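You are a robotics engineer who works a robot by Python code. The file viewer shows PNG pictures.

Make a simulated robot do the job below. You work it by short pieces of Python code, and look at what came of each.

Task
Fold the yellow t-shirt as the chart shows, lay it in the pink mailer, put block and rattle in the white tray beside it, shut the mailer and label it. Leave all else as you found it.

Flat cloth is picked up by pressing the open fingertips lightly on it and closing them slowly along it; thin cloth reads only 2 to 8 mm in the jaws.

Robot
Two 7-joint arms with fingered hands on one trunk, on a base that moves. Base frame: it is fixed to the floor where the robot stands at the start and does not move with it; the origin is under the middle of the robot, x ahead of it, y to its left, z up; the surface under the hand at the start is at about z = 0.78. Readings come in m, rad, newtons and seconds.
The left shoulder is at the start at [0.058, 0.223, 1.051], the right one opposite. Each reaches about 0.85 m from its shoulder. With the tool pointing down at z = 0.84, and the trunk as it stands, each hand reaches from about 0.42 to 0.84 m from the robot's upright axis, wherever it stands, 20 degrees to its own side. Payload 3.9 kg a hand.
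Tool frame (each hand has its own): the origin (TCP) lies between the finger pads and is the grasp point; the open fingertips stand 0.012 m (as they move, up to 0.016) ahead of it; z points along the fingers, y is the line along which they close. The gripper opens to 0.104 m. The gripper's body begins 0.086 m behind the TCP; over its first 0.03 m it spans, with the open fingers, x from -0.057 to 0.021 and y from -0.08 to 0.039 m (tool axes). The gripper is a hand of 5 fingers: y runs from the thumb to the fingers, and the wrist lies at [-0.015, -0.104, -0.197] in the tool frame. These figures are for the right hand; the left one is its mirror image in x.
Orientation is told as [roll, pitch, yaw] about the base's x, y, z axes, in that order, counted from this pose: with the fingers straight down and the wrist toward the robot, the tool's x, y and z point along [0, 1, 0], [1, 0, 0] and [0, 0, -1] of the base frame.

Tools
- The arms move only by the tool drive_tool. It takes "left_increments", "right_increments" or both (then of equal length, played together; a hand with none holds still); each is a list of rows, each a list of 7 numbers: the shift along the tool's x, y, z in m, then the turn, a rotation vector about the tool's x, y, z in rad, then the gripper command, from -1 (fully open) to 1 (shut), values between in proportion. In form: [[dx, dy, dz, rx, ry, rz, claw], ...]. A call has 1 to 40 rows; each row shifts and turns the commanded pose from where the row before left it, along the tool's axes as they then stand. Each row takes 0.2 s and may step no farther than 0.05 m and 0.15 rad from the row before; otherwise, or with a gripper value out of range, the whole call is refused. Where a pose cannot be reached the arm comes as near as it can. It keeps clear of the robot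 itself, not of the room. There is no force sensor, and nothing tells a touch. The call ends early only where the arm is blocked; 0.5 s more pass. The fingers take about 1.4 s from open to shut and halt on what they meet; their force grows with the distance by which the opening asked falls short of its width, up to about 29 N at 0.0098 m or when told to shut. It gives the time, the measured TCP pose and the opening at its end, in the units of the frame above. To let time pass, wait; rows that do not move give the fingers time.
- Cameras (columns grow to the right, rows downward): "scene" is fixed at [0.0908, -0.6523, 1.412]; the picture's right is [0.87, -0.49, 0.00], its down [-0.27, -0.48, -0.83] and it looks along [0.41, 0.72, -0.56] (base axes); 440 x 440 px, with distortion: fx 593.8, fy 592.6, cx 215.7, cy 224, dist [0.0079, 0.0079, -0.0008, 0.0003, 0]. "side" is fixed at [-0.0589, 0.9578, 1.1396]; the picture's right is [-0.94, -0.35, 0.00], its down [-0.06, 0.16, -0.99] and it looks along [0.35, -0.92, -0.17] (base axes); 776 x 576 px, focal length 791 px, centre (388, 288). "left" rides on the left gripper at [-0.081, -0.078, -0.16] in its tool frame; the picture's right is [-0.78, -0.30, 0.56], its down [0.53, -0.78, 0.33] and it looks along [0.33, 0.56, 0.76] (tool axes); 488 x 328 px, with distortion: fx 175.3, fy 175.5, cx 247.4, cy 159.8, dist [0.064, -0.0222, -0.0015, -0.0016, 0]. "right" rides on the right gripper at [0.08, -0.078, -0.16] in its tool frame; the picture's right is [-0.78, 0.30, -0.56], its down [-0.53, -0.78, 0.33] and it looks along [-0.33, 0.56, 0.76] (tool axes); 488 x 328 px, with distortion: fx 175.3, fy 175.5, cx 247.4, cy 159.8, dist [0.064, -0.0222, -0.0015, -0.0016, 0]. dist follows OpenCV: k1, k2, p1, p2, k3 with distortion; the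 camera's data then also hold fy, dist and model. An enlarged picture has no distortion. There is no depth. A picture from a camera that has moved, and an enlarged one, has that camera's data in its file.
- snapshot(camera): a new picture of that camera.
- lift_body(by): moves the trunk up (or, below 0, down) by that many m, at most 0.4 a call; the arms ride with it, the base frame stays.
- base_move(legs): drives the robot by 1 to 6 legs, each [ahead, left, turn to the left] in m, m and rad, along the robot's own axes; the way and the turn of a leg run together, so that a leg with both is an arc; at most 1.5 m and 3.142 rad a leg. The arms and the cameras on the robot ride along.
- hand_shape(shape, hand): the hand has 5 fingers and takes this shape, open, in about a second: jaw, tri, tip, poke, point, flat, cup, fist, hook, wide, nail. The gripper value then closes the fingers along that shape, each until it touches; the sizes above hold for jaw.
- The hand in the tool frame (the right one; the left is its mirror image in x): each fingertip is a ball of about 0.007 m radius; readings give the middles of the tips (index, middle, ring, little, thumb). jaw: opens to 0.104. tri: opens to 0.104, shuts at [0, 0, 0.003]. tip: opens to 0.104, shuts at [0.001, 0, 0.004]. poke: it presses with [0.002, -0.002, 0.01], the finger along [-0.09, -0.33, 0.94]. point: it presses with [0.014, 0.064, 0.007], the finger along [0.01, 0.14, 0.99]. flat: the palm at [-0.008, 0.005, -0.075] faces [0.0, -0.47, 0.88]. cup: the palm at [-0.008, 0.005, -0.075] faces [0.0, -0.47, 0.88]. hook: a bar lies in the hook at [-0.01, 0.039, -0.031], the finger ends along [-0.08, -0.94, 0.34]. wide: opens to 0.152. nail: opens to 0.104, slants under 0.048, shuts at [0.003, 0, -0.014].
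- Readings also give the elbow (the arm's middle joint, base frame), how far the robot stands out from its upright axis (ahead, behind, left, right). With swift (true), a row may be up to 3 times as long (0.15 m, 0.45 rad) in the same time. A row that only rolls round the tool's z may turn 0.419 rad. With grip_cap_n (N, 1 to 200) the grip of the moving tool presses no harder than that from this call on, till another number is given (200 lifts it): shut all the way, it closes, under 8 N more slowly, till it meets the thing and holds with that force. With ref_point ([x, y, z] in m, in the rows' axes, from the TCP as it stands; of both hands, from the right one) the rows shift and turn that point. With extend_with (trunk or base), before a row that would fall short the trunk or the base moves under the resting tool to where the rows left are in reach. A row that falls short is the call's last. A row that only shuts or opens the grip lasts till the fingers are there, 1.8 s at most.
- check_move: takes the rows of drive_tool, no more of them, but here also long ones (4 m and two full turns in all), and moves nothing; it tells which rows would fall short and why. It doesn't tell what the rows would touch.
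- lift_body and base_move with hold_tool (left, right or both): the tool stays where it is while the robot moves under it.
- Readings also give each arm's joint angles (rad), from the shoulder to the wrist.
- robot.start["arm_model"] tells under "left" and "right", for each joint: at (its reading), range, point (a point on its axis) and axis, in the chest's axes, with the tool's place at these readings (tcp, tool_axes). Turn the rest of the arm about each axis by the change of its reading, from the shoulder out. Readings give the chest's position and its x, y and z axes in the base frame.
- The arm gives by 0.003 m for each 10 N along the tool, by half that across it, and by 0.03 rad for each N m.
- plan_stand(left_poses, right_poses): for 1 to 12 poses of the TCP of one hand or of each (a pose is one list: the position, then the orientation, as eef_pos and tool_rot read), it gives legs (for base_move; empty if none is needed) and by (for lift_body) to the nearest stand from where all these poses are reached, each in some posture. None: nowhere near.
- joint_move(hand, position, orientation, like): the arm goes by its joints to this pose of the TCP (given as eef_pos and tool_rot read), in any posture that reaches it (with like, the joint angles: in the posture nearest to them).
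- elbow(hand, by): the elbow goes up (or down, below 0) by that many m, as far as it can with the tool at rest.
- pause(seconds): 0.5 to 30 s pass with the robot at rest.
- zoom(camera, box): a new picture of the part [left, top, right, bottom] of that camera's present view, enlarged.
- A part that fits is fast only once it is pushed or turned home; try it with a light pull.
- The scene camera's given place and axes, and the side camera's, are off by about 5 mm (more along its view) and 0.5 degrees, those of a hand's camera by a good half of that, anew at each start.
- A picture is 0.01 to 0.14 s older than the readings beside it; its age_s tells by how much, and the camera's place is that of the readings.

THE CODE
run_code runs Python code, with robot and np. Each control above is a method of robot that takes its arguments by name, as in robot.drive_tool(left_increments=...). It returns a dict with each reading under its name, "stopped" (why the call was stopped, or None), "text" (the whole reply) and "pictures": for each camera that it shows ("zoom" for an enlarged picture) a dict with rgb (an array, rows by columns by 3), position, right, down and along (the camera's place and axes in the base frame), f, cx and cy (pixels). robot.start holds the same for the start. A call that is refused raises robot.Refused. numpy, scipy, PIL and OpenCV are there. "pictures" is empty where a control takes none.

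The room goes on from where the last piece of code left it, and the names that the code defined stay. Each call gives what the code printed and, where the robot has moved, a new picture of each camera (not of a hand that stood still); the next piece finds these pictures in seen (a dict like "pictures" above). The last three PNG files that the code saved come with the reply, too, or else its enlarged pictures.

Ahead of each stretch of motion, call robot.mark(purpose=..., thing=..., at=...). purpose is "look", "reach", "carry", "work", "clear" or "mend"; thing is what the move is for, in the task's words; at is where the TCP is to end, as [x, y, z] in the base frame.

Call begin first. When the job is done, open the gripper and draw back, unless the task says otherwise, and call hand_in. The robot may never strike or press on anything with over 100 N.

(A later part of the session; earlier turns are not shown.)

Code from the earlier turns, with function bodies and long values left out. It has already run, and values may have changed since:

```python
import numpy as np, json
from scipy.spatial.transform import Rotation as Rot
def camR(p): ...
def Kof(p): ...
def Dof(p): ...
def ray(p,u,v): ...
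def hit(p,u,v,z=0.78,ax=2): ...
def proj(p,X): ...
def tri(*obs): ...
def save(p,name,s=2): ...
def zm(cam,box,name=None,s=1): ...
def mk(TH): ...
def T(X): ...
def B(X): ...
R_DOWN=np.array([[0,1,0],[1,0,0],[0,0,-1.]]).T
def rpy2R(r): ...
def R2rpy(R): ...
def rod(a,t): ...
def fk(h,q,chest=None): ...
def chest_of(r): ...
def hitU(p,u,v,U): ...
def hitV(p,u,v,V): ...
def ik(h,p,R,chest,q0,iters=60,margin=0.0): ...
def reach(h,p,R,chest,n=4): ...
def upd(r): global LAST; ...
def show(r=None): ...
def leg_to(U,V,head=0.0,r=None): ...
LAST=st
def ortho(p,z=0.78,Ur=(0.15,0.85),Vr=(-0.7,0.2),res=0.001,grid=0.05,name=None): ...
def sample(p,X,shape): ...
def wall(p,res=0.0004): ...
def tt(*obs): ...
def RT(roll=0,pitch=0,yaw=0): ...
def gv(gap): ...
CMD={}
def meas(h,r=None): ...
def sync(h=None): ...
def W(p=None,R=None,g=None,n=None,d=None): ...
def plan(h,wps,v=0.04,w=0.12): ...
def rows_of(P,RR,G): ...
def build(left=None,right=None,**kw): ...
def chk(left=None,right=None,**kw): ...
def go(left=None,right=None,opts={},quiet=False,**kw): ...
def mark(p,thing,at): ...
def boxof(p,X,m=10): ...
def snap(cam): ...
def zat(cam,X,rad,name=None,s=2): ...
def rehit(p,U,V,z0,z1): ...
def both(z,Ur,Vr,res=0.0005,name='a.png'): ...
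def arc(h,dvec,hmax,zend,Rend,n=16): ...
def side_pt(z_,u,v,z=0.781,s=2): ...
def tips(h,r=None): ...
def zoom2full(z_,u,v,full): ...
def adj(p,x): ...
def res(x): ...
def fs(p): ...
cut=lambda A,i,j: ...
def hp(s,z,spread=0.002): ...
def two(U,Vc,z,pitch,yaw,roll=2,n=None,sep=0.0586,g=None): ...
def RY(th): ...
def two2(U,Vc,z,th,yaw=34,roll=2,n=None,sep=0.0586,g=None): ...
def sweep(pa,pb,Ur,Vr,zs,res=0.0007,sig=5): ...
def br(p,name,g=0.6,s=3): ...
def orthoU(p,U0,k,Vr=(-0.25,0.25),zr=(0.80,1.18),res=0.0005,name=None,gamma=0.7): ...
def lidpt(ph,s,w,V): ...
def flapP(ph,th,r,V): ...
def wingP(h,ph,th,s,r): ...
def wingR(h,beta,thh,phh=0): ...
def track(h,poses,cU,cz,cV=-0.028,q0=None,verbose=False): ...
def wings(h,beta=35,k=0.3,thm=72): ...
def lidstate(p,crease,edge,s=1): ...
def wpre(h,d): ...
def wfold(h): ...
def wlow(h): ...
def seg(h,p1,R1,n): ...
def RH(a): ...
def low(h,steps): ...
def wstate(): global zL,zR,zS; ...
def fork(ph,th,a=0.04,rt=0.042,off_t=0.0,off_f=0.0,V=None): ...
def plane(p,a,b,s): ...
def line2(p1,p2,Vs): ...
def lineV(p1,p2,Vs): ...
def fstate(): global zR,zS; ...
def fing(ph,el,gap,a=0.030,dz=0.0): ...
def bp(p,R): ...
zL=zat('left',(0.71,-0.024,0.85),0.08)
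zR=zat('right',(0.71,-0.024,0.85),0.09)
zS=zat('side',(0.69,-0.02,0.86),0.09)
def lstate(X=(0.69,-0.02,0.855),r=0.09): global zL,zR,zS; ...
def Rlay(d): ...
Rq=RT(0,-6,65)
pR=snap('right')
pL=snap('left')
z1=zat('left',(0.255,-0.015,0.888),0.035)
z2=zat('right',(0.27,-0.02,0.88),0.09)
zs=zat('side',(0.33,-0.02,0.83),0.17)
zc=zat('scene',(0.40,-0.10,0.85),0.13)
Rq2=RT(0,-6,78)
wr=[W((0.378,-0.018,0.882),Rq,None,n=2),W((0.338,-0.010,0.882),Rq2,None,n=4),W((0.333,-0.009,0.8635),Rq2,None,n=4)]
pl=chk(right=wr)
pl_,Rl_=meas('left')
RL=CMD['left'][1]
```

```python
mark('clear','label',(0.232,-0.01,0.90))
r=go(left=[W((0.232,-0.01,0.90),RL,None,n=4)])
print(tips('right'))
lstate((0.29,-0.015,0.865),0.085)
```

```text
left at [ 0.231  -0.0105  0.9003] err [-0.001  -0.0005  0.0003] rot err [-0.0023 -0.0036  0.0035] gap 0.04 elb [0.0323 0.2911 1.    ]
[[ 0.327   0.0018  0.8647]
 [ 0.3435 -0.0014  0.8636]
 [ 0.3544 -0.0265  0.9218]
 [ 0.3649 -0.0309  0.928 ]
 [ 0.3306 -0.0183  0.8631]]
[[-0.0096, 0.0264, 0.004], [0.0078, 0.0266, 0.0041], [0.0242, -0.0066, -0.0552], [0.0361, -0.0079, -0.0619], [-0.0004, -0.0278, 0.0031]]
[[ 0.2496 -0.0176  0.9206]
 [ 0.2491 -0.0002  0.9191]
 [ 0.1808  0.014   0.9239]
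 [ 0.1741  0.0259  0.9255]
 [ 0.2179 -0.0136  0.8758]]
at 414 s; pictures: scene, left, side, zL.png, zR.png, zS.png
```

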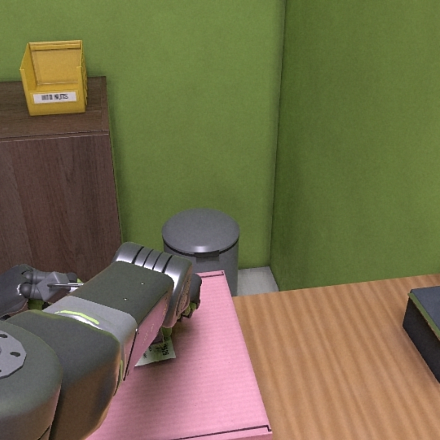

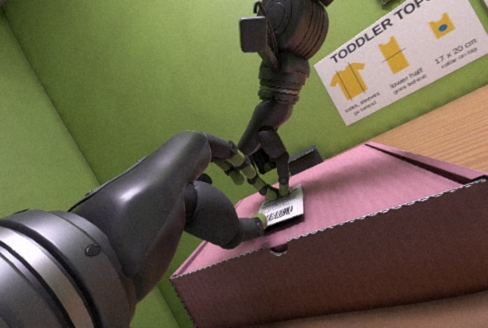

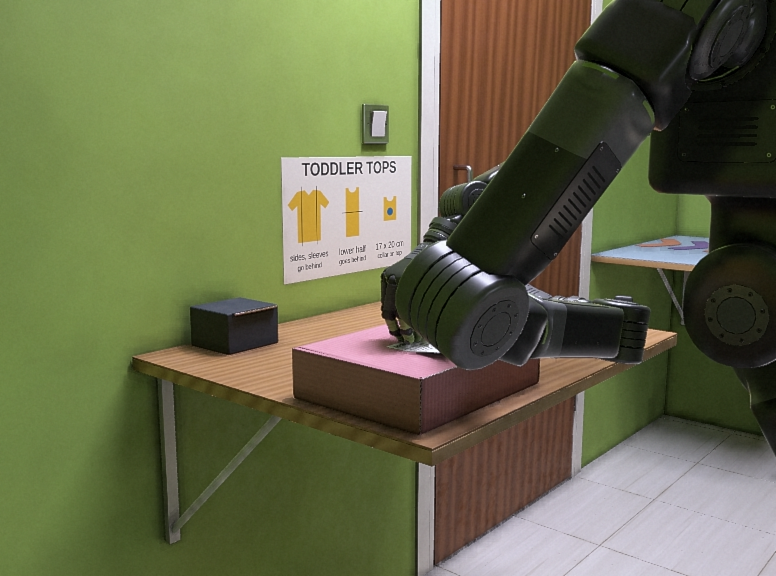

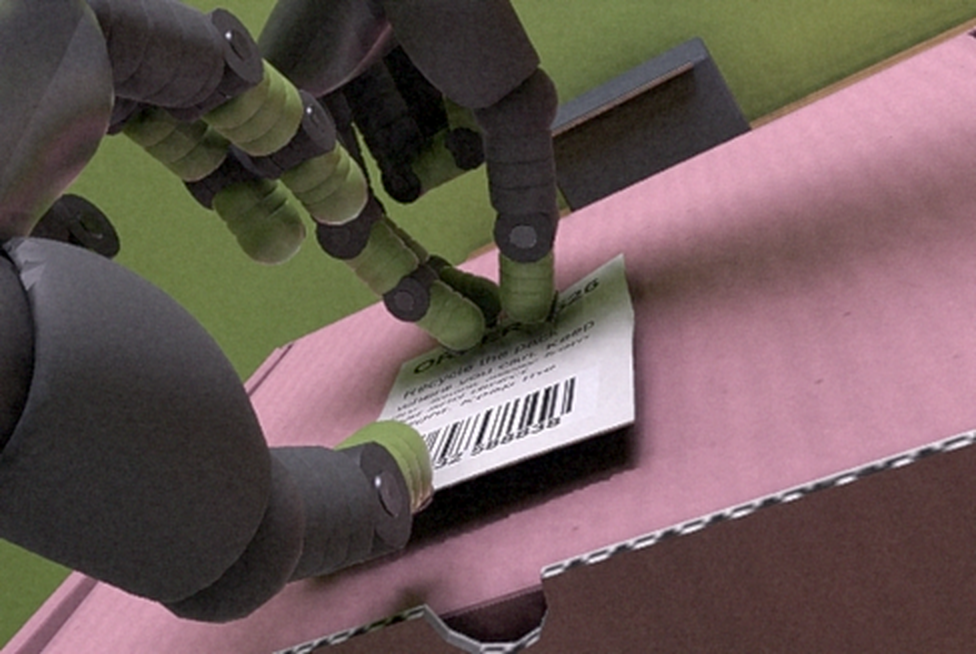

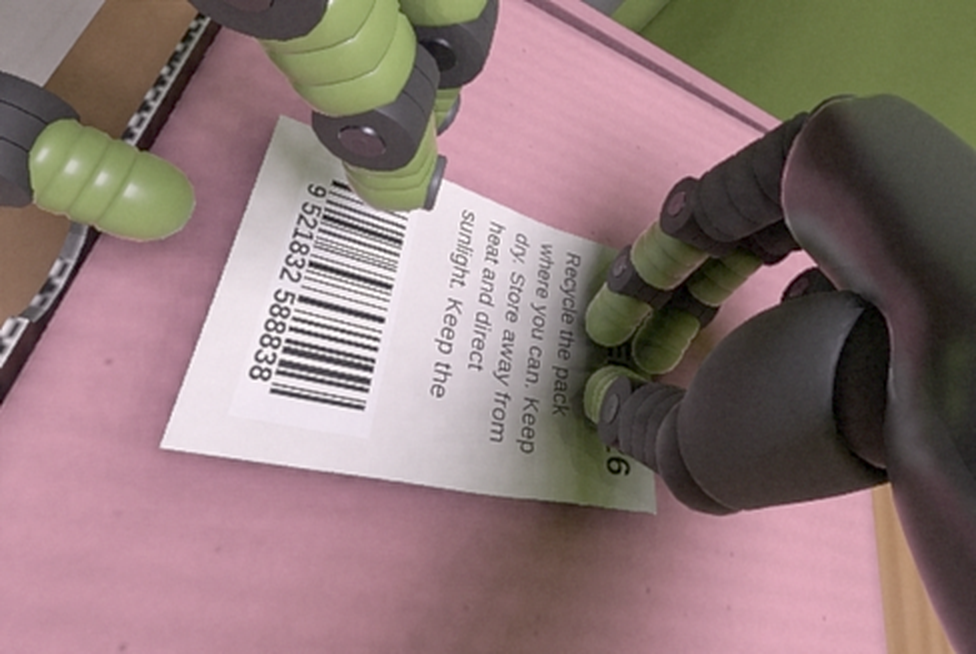

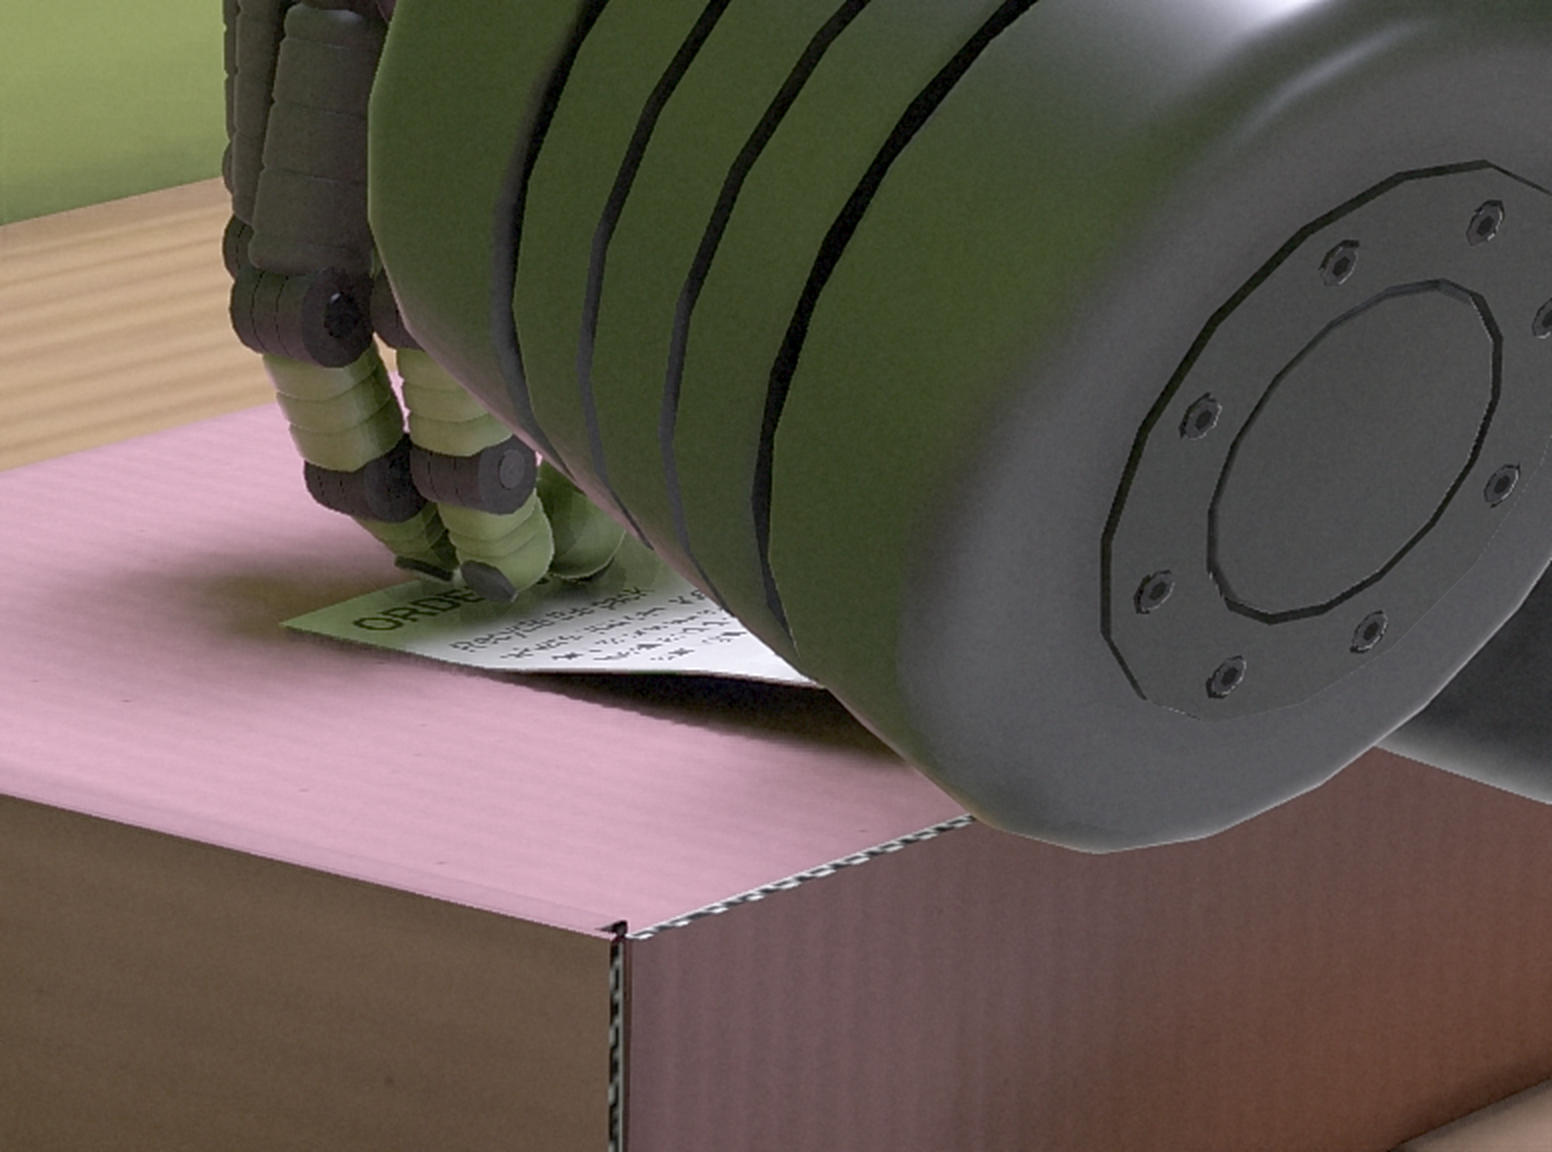

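```python
print('near-right',tt((zR,160/2,448/2),(zL,634/2,421/2)))
print('far-right',tt((zR,656/2,514/2),(zL,623/2,254/2)))
print('near-left',T(hit(zR,280/2,115/2,0.862)))
print('far-left side',T(hit(fs(zS),280/2,626/2,0.855)))
print('front edge of lid',T(hit(zR,0,398/2,0.852)),T(hit(zR,220/2,28/2,0.852)))
wl=[W((0.215,0.03,0.925),RT(0,-48,-8),None,n=3),W((0.24,0.17,0.99),RT(0,-25,-20),gv(0.06),n=6)]
pl=chk(left=wl)
out=track('left',list(zip(*pl['left'][:2])),-0.135,1.26,-0.084,verbose=True)
print(Rot.from_matrix(RL@R_DOWN.T).as_euler('xyz',degrees=True))
```

```text
near-right (array([ 0.2363, -0.0509,  0.8554]), [0.0025, 0.0025])
far-right (array([ 0.3568, -0.0415,  0.8522]), [0.0024, 0.0024])
near-left [0.231  0.0232 0.862 ]
far-left side [0.3478 0.0294 0.855 ]
front edge of lid [ 0.2101 -0.0499  0.852 ] [0.2103 0.0473 0.852 ]
left_increments 9 max 0.0327 0.079
left hand would fall short: row 8 (row 8: joint 4 at its end (1 is at the shoulder); short by 0.02 m and 0.052 rad; another posture of the arm reaches the last pose; with extend_with the robot looks for a place from which the rows are in reach)
left fingertips at the last pose, as now bent (base frame): [[0.296, 0.055, 0.998], [0.307, 0.068, 0.998], [0.275, 0.117, 1.037], [0.279, 0.128, 1.042], [0.264, 0.094, 0.975]]
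[ 0.232 -0.01   0.9  ] e 0.0000 q [ 0.47  0.54 -1.76  1.98 -1.21 -1.72  1.84] elb [0.03 0.29 1.  ] wr [ 0.01 -0.    0.93]
[0.224 0.001 0.908] e 0.0000 q [ 0.5   0.62 -1.79  2.08 -1.18 -1.67  1.81] elb [0.03 0.32 1.01] wr [0.   0.02 0.94]
[0.217 0.015 0.916] e 0.0000 q [ 0.53  0.72 -1.82  2.18 -1.15 -1.61  1.78] elb [0.03 0.34 1.03] wr [0.   0.05 0.96]
[0.215 0.03  0.925] e 0.0000 q [ 0.58  0.82 -1.84  2.26 -1.11 -1.53  1.77] elb [0.03 0.37 1.06] wr [0.   0.07 0.98]
[0.215 0.048 0.935] e 0.0000 q [ 0.63  0.92 -1.84  2.35 -1.02 -1.45  1.76] elb [0.02 0.39 1.08] wr [0.01 0.1  1.  ]
[0.217 0.068 0.945] e 0.0000 q [ 0.69  1.04 -1.83  2.42 -0.92 -1.34  1.76] elb [0.01 0.41 1.12] wr [0.02 0.12 1.03]
[0.219 0.09  0.955] e 0.0049 q [ 0.87  1.16 -1.94  2.46 -0.82 -1.23  1.81] elb [0.01 0.43 1.16] wr [0.03 0.15 1.05]
[0.224 0.114 0.966] e 0.0135 q [ 1.19  1.27 -2.18  2.46 -0.74 -1.06  1.9 ] elb [0.   0.45 1.21] wr [0.05 0.19 1.06]
[0.231 0.141 0.978] e 0.0134 q [ 1.48  1.42 -2.33  2.46 -0.59 -0.81  1.85] elb [-0.04  0.46  1.24] wr [0.07 0.22 1.09]
[0.24 0.17 0.99] e 0.0034 q [ 1.68  1.58 -2.33  2.46 -0.24 -0.58  1.55] elb [-0.09  0.47  1.25] wr [0.08 0.25 1.12]
[ -8.8277 -54.9372   9.2813]
at 414 s; pictures: scene, side
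```

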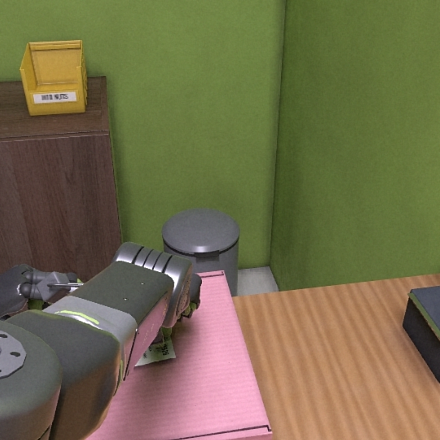

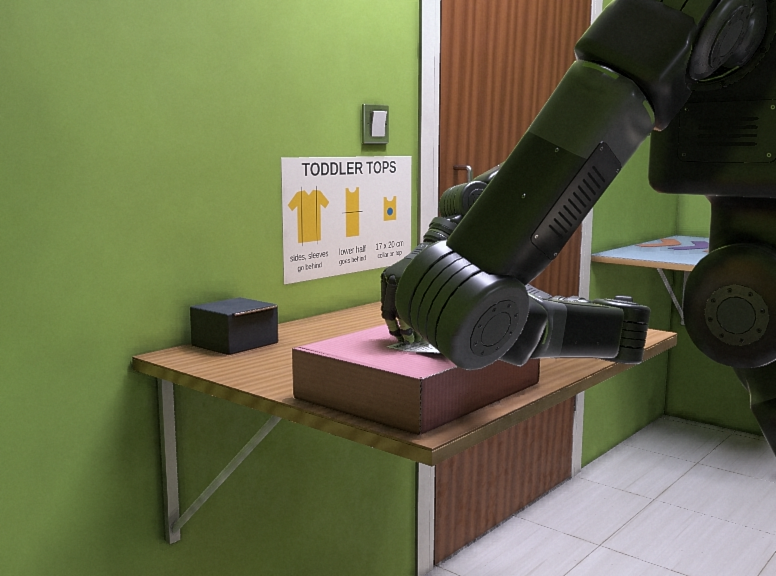

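```python
print('cabinet foot',T(hit(pR,430/3,178/3,0.0)))
wl=[W((0.228,0.03,0.915),RT(-6,-50,2),None,n=3),W((0.27,0.20,0.935),RT(0,-38,-20),gv(0.06),n=6)]
pl=chk(left=wl)
out=track('left',list(zip(*pl['left'][:2]))[::3],-0.135,1.26,-0.084,verbose=True)
Lc=np.array([0.292,-0.012]);La=np.radians(3.5)
def LP(a,b,z): return np.array([Lc[0]+a*np.cos(La)-b*np.sin(La),Lc[1]+a*np.sin(La)+b*np.cos(La),z])
Rq3=RT(0,-6,90)
poses=[(LP(a,0,0.865),Rq3) for a in (0.045,0.02,0,-0.02,-0.045)]
out=track('right',poses,-0.135,1.26,-0.084,verbose=True);print([round(o[1],2) for o in out])
print(np.round(LAST['right_fingertips'],4))
```

```text
cabinet foot [0.289  1.1955 0.    ]
left_increments 9 max 0.0387 0.064
every row is in reach
left fingertips at the last pose, as now bent (base frame): [[0.333, 0.075, 0.948], [0.344, 0.088, 0.948], [0.306, 0.141, 0.974], [0.309, 0.153, 0.978], [0.305, 0.11, 0.915]]
[ 0.232 -0.01   0.9  ] e 0.0000 q [ 0.47  0.54 -1.76  1.98 -1.21 -1.72  1.84] elb [0.03 0.29 1.  ] wr [ 0.01 -0.    0.93]
[0.228 0.03  0.915] e 0.0002 q [ 0.53  0.75 -1.79  2.17 -1.12 -1.6   1.85] elb [0.03 0.35 1.04] wr [0.01 0.06 0.96]
[0.24  0.099 0.926] e 0.0000 q [ 0.69  1.11 -1.83  2.29 -1.05 -1.25  1.98] elb [0.   0.43 1.13] wr [0.03 0.16 0.99]
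[0.27  0.2   0.935] e 0.0000 q [ 0.87  1.47 -1.8   2.18 -1.17 -0.68  2.33] elb [-0.06  0.46  1.22] wr [0.08 0.28 1.03]
[ 0.337 -0.009  0.865] e 0.0003 q [ 1.24  0.28 -1.75  1.31  1.9  -0.62 -0.84] elb [ 0.21 -0.38  1.16] wr [ 0.35 -0.13  1.05]
[ 0.312 -0.011  0.865] e 0.0000 q [ 1.27  0.32 -1.81  1.42  1.83 -0.55 -0.73] elb [ 0.2  -0.39  1.16] wr [ 0.33 -0.14  1.05]
[ 0.292 -0.012  0.865] e 0.0000 q [ 1.3   0.34 -1.87  1.51  1.76 -0.5  -0.63] elb [ 0.21 -0.4   1.17] wr [ 0.31 -0.14  1.05]
[ 0.272 -0.013  0.865] e 0.0000 q [ 1.32  0.35 -1.92  1.59  1.68 -0.44 -0.51] elb [ 0.21 -0.4   1.18] wr [ 0.29 -0.14  1.05]
[ 0.247 -0.015  0.865] e 0.0001 q [ 1.36  0.36 -1.99  1.69  1.54 -0.38 -0.33] elb [ 0.21 -0.4   1.19] wr [ 0.26 -0.14  1.05]
[np.float64(0.68), np.float64(0.72), np.float64(0.7), np.float64(0.64), np.float64(0.57)]
[[ 0.0079  0.009   0.0034]
 [-0.0089  0.0091  0.0046]
 [-0.025  -0.0071 -0.0555]
 [-0.0362 -0.0086 -0.0618]
 [ 0.0002 -0.01    0.0031]]
at 414 s; pictures: scene, side
```

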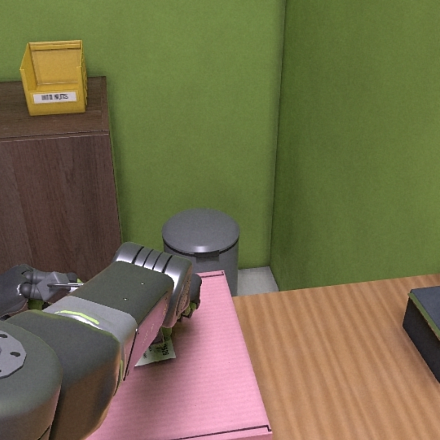

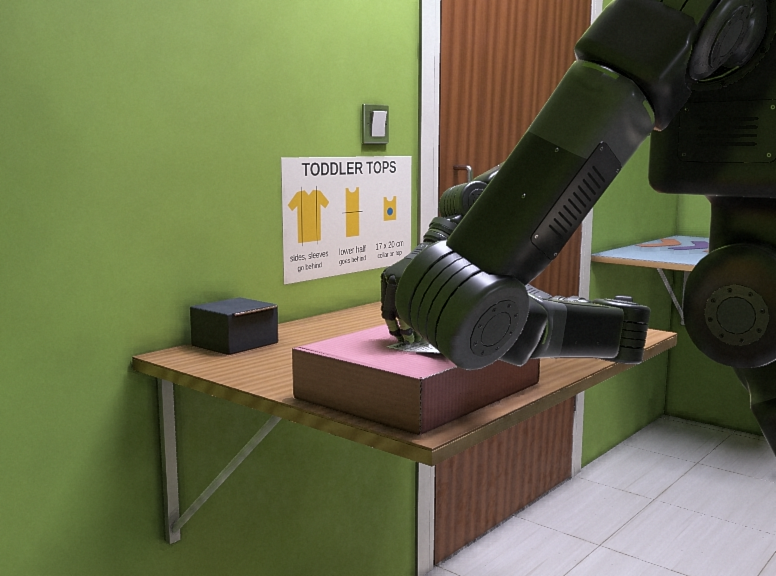

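```python
Rp=RT(0,-2,90)
def zp(a): return 0.8618+ (a+0.04)*0.022
mark('clear','label',(0.27,0.20,0.935))
r=go(left=wl)
def hop(a0,a1,b=0,g=None,R=Rp,h=0.015,dz=0):
    return [W(LP(a0*0.8+a1*0.2,b,zp(a0)+h),R,None,n=2),W(LP(a1,b,zp(a1)+h*0.7),R,g,n=2),W(LP(a1,b,zp(a1)+dz),R,None,n=2),W(None,None,None,n=1)]
wr=[W(LP(0.036,0,0.878),RT(0,-5,82),None,n=2),W(LP(0.012,0,0.874),Rp,None,n=2),W(LP(0.012,0,zp(0.012)),Rp,None,n=2),W(None,None,None,n=1)]+hop(0.012,-0.017)
pl=chk(right=wr);print(pl['right'][0])
mark('work','label',LP(-0.017,0,zp(-0.017)))
r=go(right=wr)
print(tips('right'))
lstate((0.29,-0.012,0.86),0.075)
```

```text
left at [0.2693 0.2005 0.9343] err [-0.0007  0.0005 -0.0007] rot err [-0.0028 -0.003   0.0024] gap 0.0592 elb [-0.0617  0.4635  1.223 ]
right_increments 14 max 0.0131 0.075
every row is in reach
right fingertips at the last pose, as now bent (base frame): [[0.25, -0.094, 0.86], [0.266, -0.1, 0.859], [0.275, -0.122, 0.918], [0.285, -0.127, 0.925], [0.251, -0.115, 0.86]]
[[ 0.333  -0.009   0.8635]
 [ 0.3315 -0.0093  0.8737]
 [ 0.3279 -0.0098  0.878 ]
 [ 0.3149 -0.0107  0.8767]
 [ 0.304  -0.0113  0.874 ]
 [ 0.304  -0.0113  0.8677]
 [ 0.304  -0.0113  0.8629]
 [ 0.304  -0.0113  0.8629]
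 [ 0.3022 -0.0114  0.8704]
 [ 0.2982 -0.0116  0.8779]
 [ 0.2855 -0.0124  0.8762]
 [ 0.275  -0.013   0.8728]
 [ 0.275  -0.013   0.8667]
 [ 0.275  -0.013   0.8623]
 [ 0.275  -0.013   0.8623]]
right at [ 0.2742 -0.0128  0.8655] err [-0.0008  0.0003  0.0032] rot err [-0.0019 -0.003  -0.0053] gap 0.0048 elb [ 0.213 -0.391  1.185]
[[ 0.2664 -0.0036  0.8624]
 [ 0.2832 -0.0036  0.8612]
 [ 0.299  -0.0218  0.9208]
 [ 0.3102 -0.0236  0.9271]
 [ 0.2739 -0.0226  0.8617]]
[[-0.009, 0.0366, 0.004], [0.0082, 0.037, 0.0038], [0.0242, -0.0066, -0.0552], [0.0361, -0.0079, -0.0619], [0.0008, -0.0382, 0.0031]]
[[0.2952 0.1815 0.9538]
 [0.3012 0.1976 0.9542]
 [0.2401 0.2367 0.9735]
 [0.2393 0.2497 0.978 ]
 [0.2427 0.2108 0.9082]]
at 420 s; pictures: scene, right, left, side, zL.png, zR.png, zS.png
```

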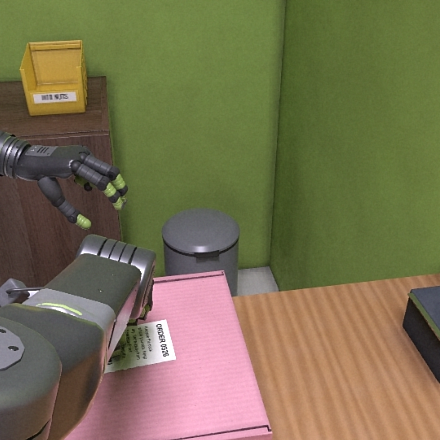

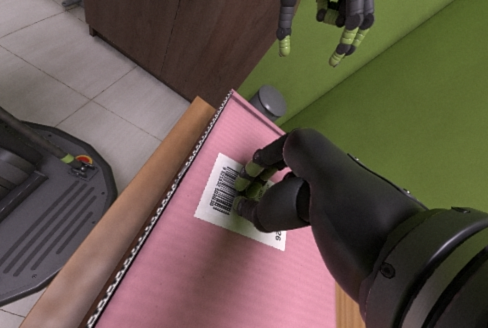

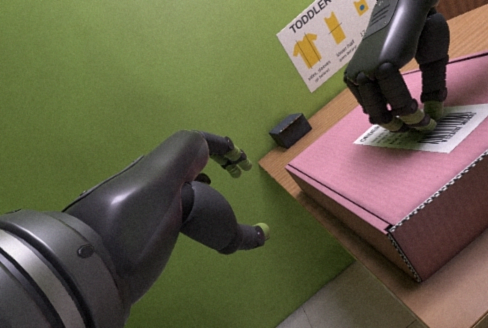

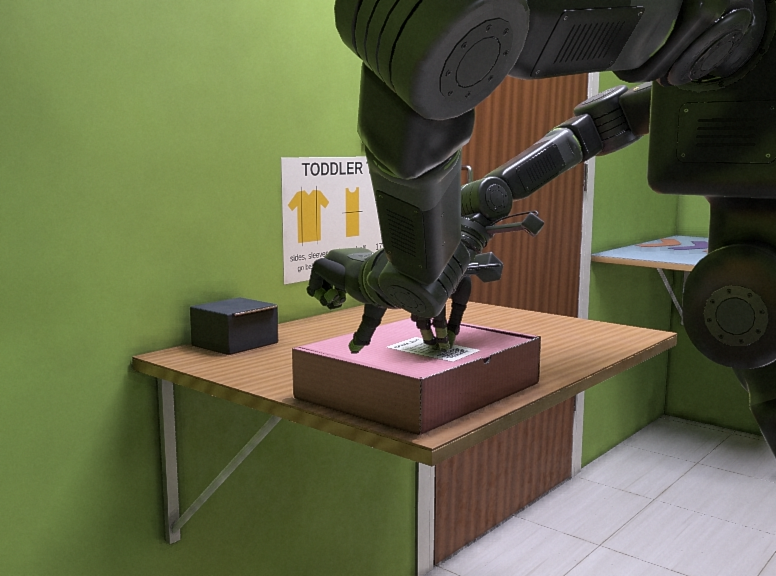

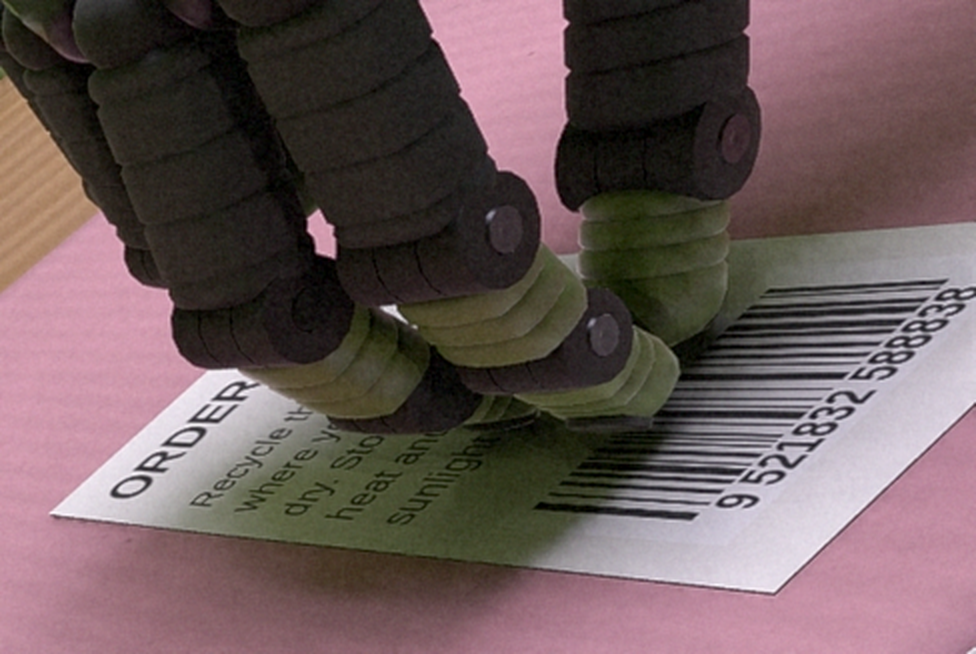

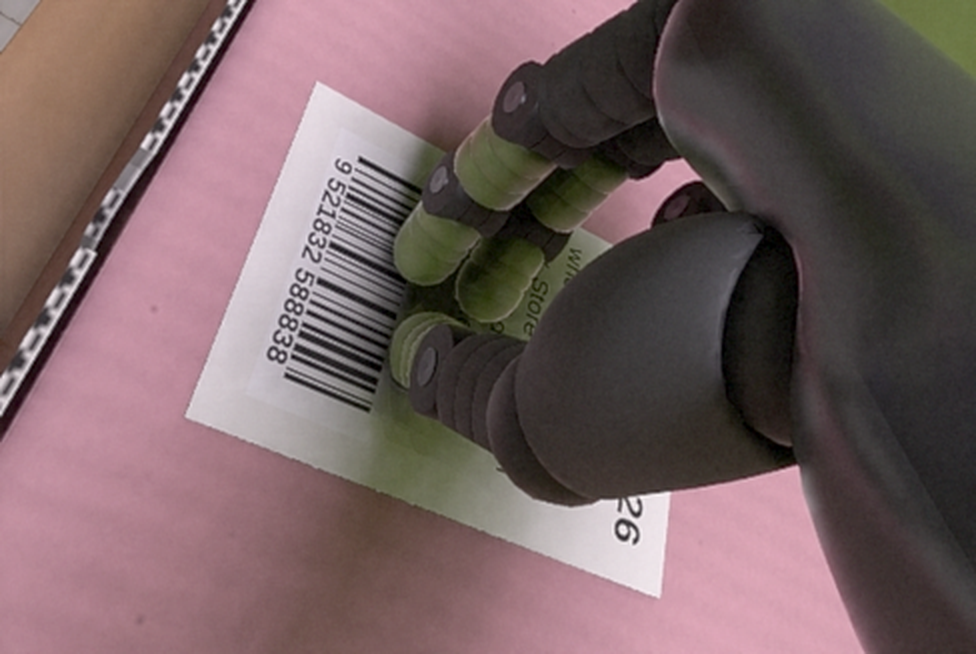

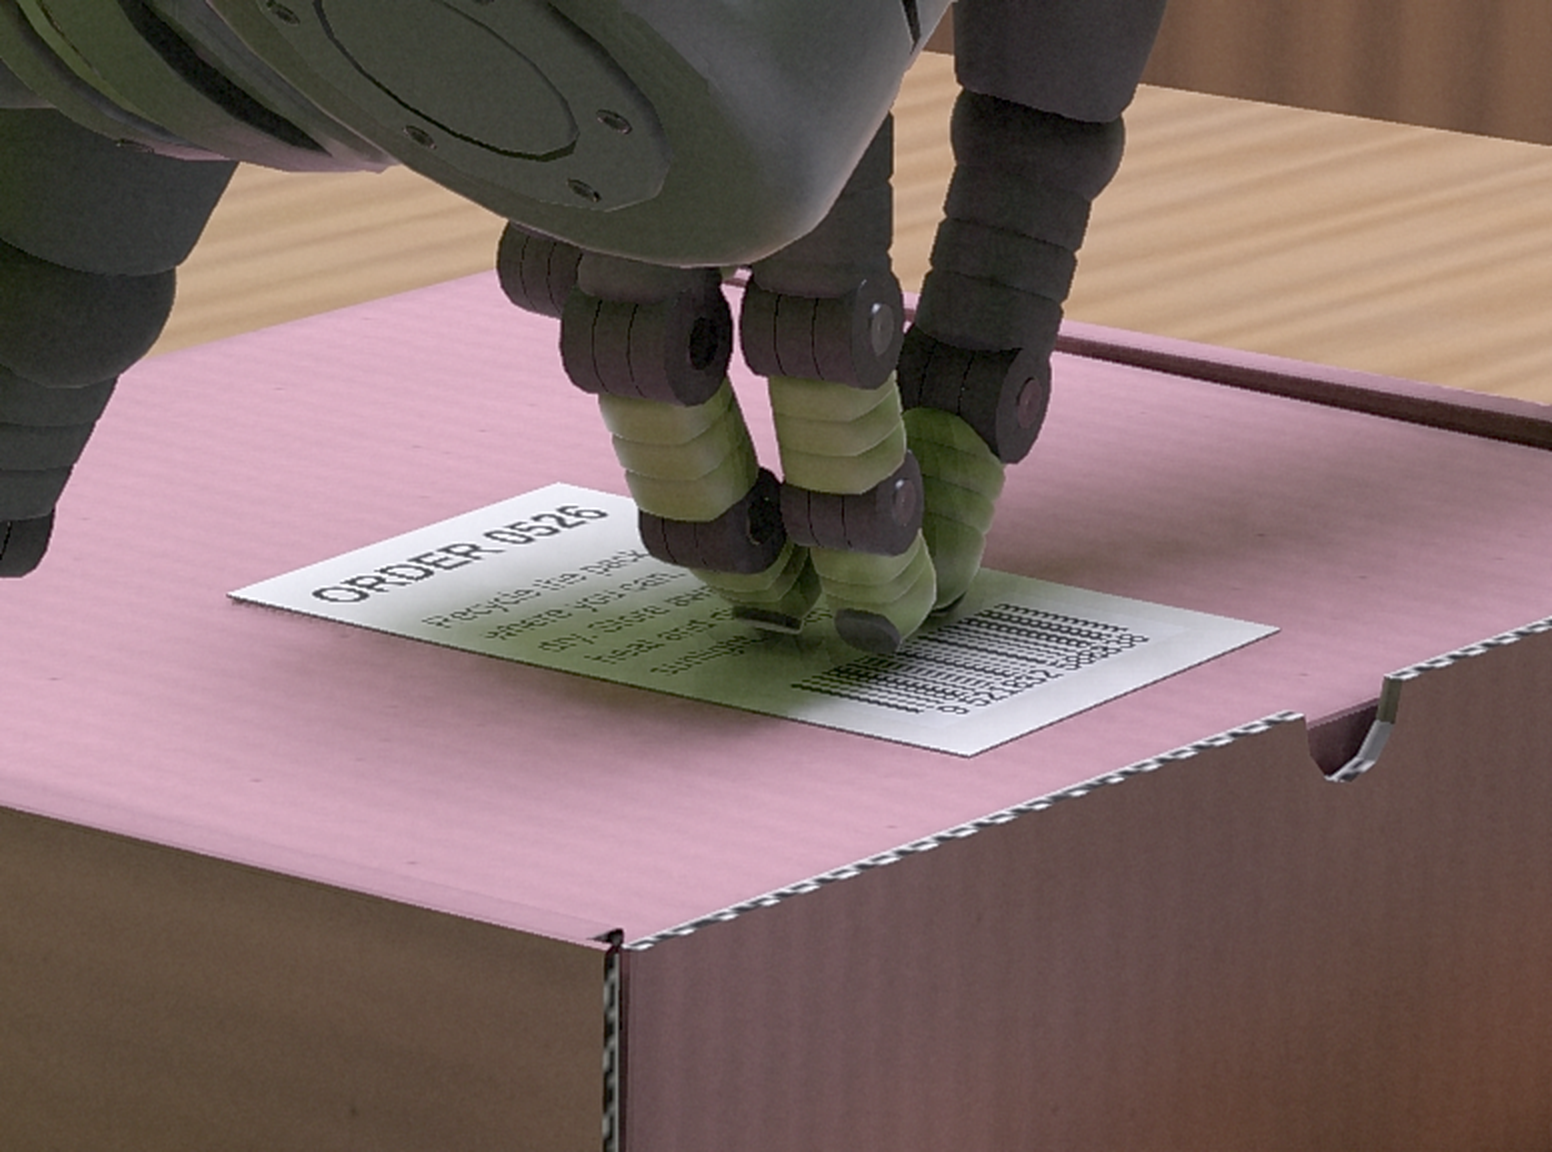

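```python
print('corners',T(hit(zR,317/2,82/2,0.853)),T(hit(zR,185/2,416/2,0.853)),T(hit(zR,661/2,598/2,0.856)))
Rw=RT(0,-1,93);gw=gv(0.046);dz=-0.0008
wr=hop(-0.017,-0.045,dz=dz)
wr+=[W(LP(-0.045,0,zp(-0.045)+0.013),Rp,None,n=2),W(LP(-0.046,0,zp(-0.046)+0.013),Rw,gw,n=4),W(LP(-0.046,0,zp(-0.046)+dz),Rw,None,n=3),W(None,None,None,n=1)]
wr+=hop(-0.046,-0.016,R=Rw,dz=dz)
pl=chk(right=wr)
mark('work','label',LP(-0.016,0,zp(-0.016)))
r=go(right=wr)
print(tips('right'))
lstate((0.29,-0.012,0.86),0.075)
```

```text
corners [0.2319 0.0235 0.853 ] [ 0.2372 -0.0534  0.853 ] [ 0.3538 -0.0448  0.856 ]
right_increments 24 max 0.0133 0.014
every row is in reach
right fingertips at the last pose, as now bent (base frame): [[0.25, -0.095, 0.859], [0.266, -0.099, 0.858], [0.277, -0.12, 0.917], [0.288, -0.125, 0.924], [0.252, -0.115, 0.859]]
right at [ 0.2754 -0.0121  0.8651] err [-0.0006  0.0008  0.0036] rot err [-0.0005 -0.     -0.0016] gap 0.0462 elb [ 0.2142 -0.3852  1.184 ]
[[ 0.2647  0.0171  0.8618]
 [ 0.283   0.0188  0.8615]
 [ 0.3008 -0.0189  0.9205]
 [ 0.312  -0.0199  0.9267]
 [ 0.2757 -0.0438  0.8625]]
[[-0.009, 0.0366, 0.004], [0.0082, 0.037, 0.0038], [0.0242, -0.0066, -0.0552], [0.0361, -0.0079, -0.0619], [0.0008, -0.0382, 0.0031]]
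[[0.295  0.1814 0.9538]
 [0.301  0.1975 0.9542]
 [0.2399 0.2366 0.9735]
 [0.2391 0.2496 0.978 ]
 [0.2425 0.2107 0.9082]]
at 424 s; pictures: scene, right, side, zL.png, zR.png, zS.png
```

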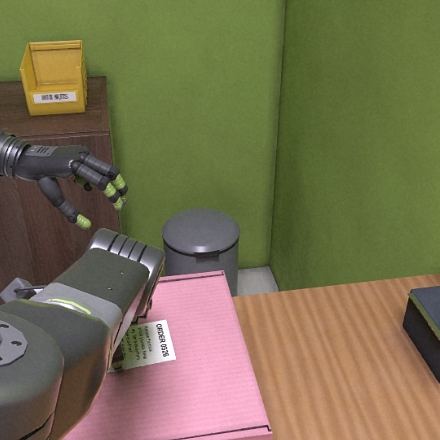

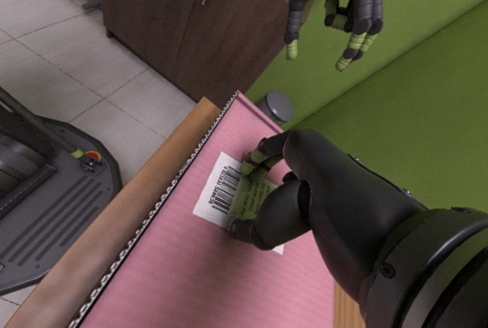

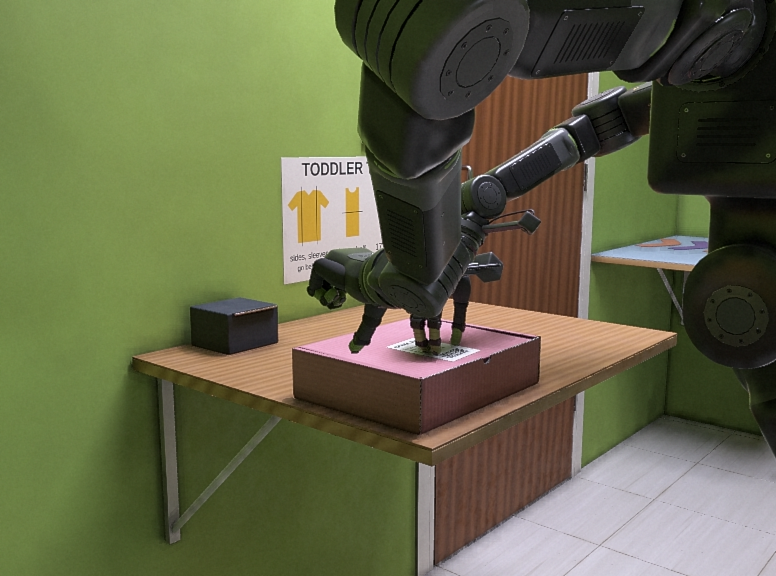

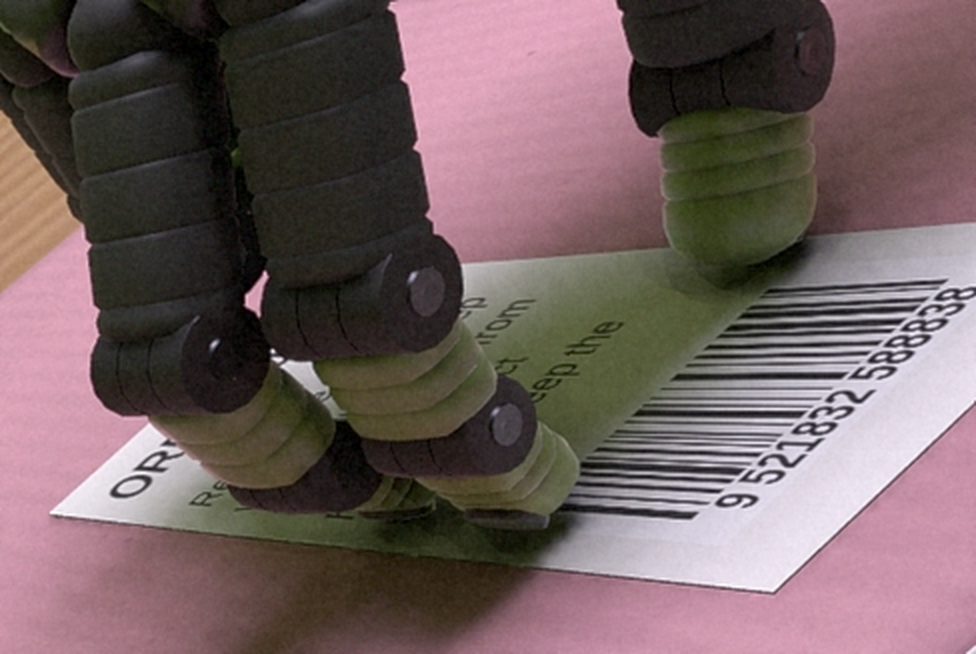

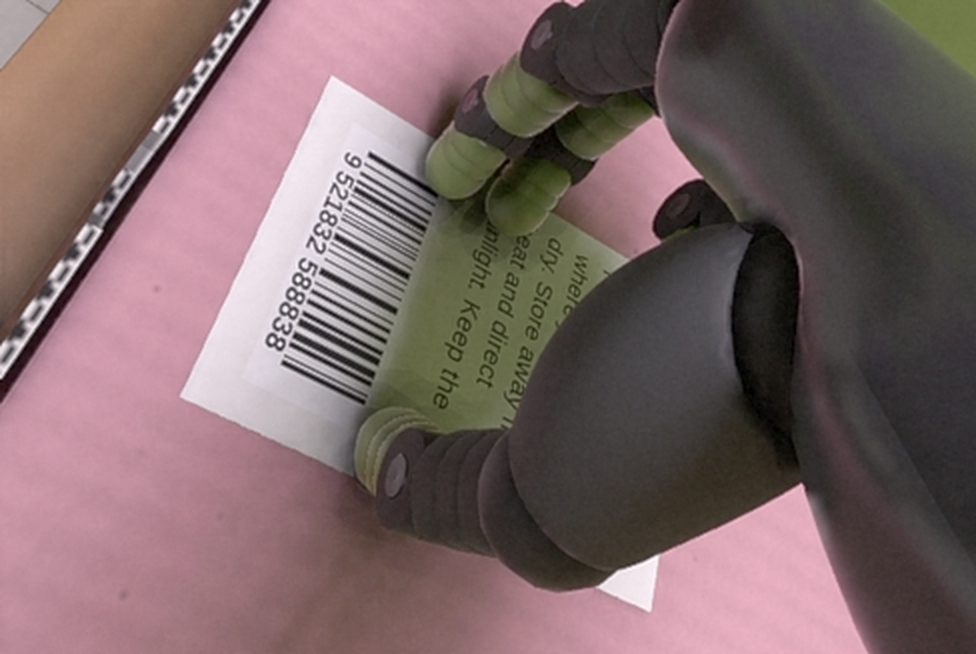

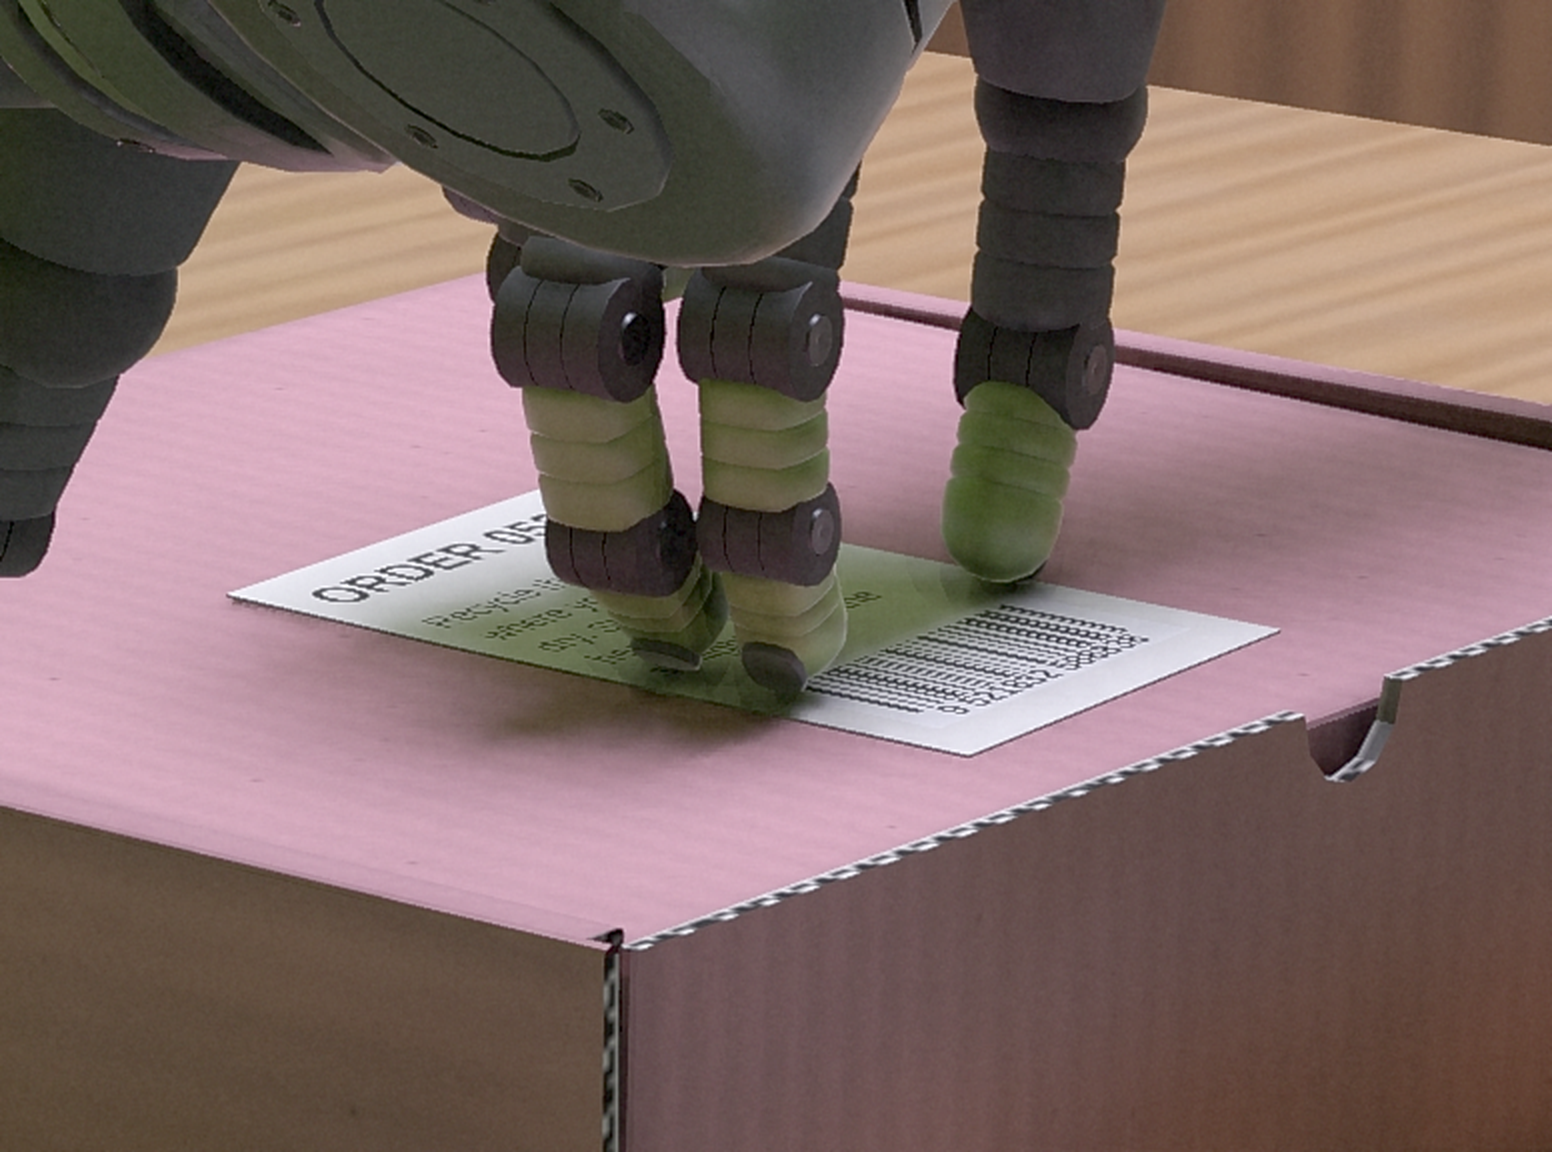

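```python
wr=hop(-0.016,0.016,R=Rw,dz=dz-0.0005)+hop(0.016,0.046,R=Rw,dz=dz-0.001)
pl=chk(right=wr)
mark('work','label',LP(0.046,0,zp(0.046)))
r=go(right=wr)
print(tips('right'))
lstate((0.30,-0.012,0.86),0.075)
```

```text
right_increments 14 max 0.0141 0.0
every row is in reach
right fingertips at the last pose, as now bent (base frame): [[0.315, -0.091, 0.859], [0.332, -0.097, 0.859], [0.336, -0.138, 0.917], [0.347, -0.142, 0.924], [0.305, -0.152, 0.859]]
right at [ 0.3375 -0.0081  0.8661] err [-0.0004  0.0011  0.0042] rot err [-0.0015 -0.0001 -0.0016] gap 0.0466 elb [ 0.2142 -0.3618  1.165 ]
[[ 0.3268  0.0212  0.8628]
 [ 0.3451  0.0228  0.8625]
 [ 0.3629 -0.0148  0.9215]
 [ 0.3741 -0.0158  0.9278]
 [ 0.3392 -0.0392  0.8626]]
[[-0.009, 0.0366, 0.004], [0.0082, 0.037, 0.0038], [0.0242, -0.0066, -0.0552], [0.0361, -0.0079, -0.0619], [0.0008, -0.0382, 0.0031]]
[[0.2948 0.1814 0.9539]
 [0.3008 0.1976 0.9543]
 [0.2397 0.2367 0.9736]
 [0.2389 0.2496 0.9781]
 [0.2423 0.2107 0.9083]]
at 427 s; pictures: scene, right, side, zL.png, zR.png, zS.png
```

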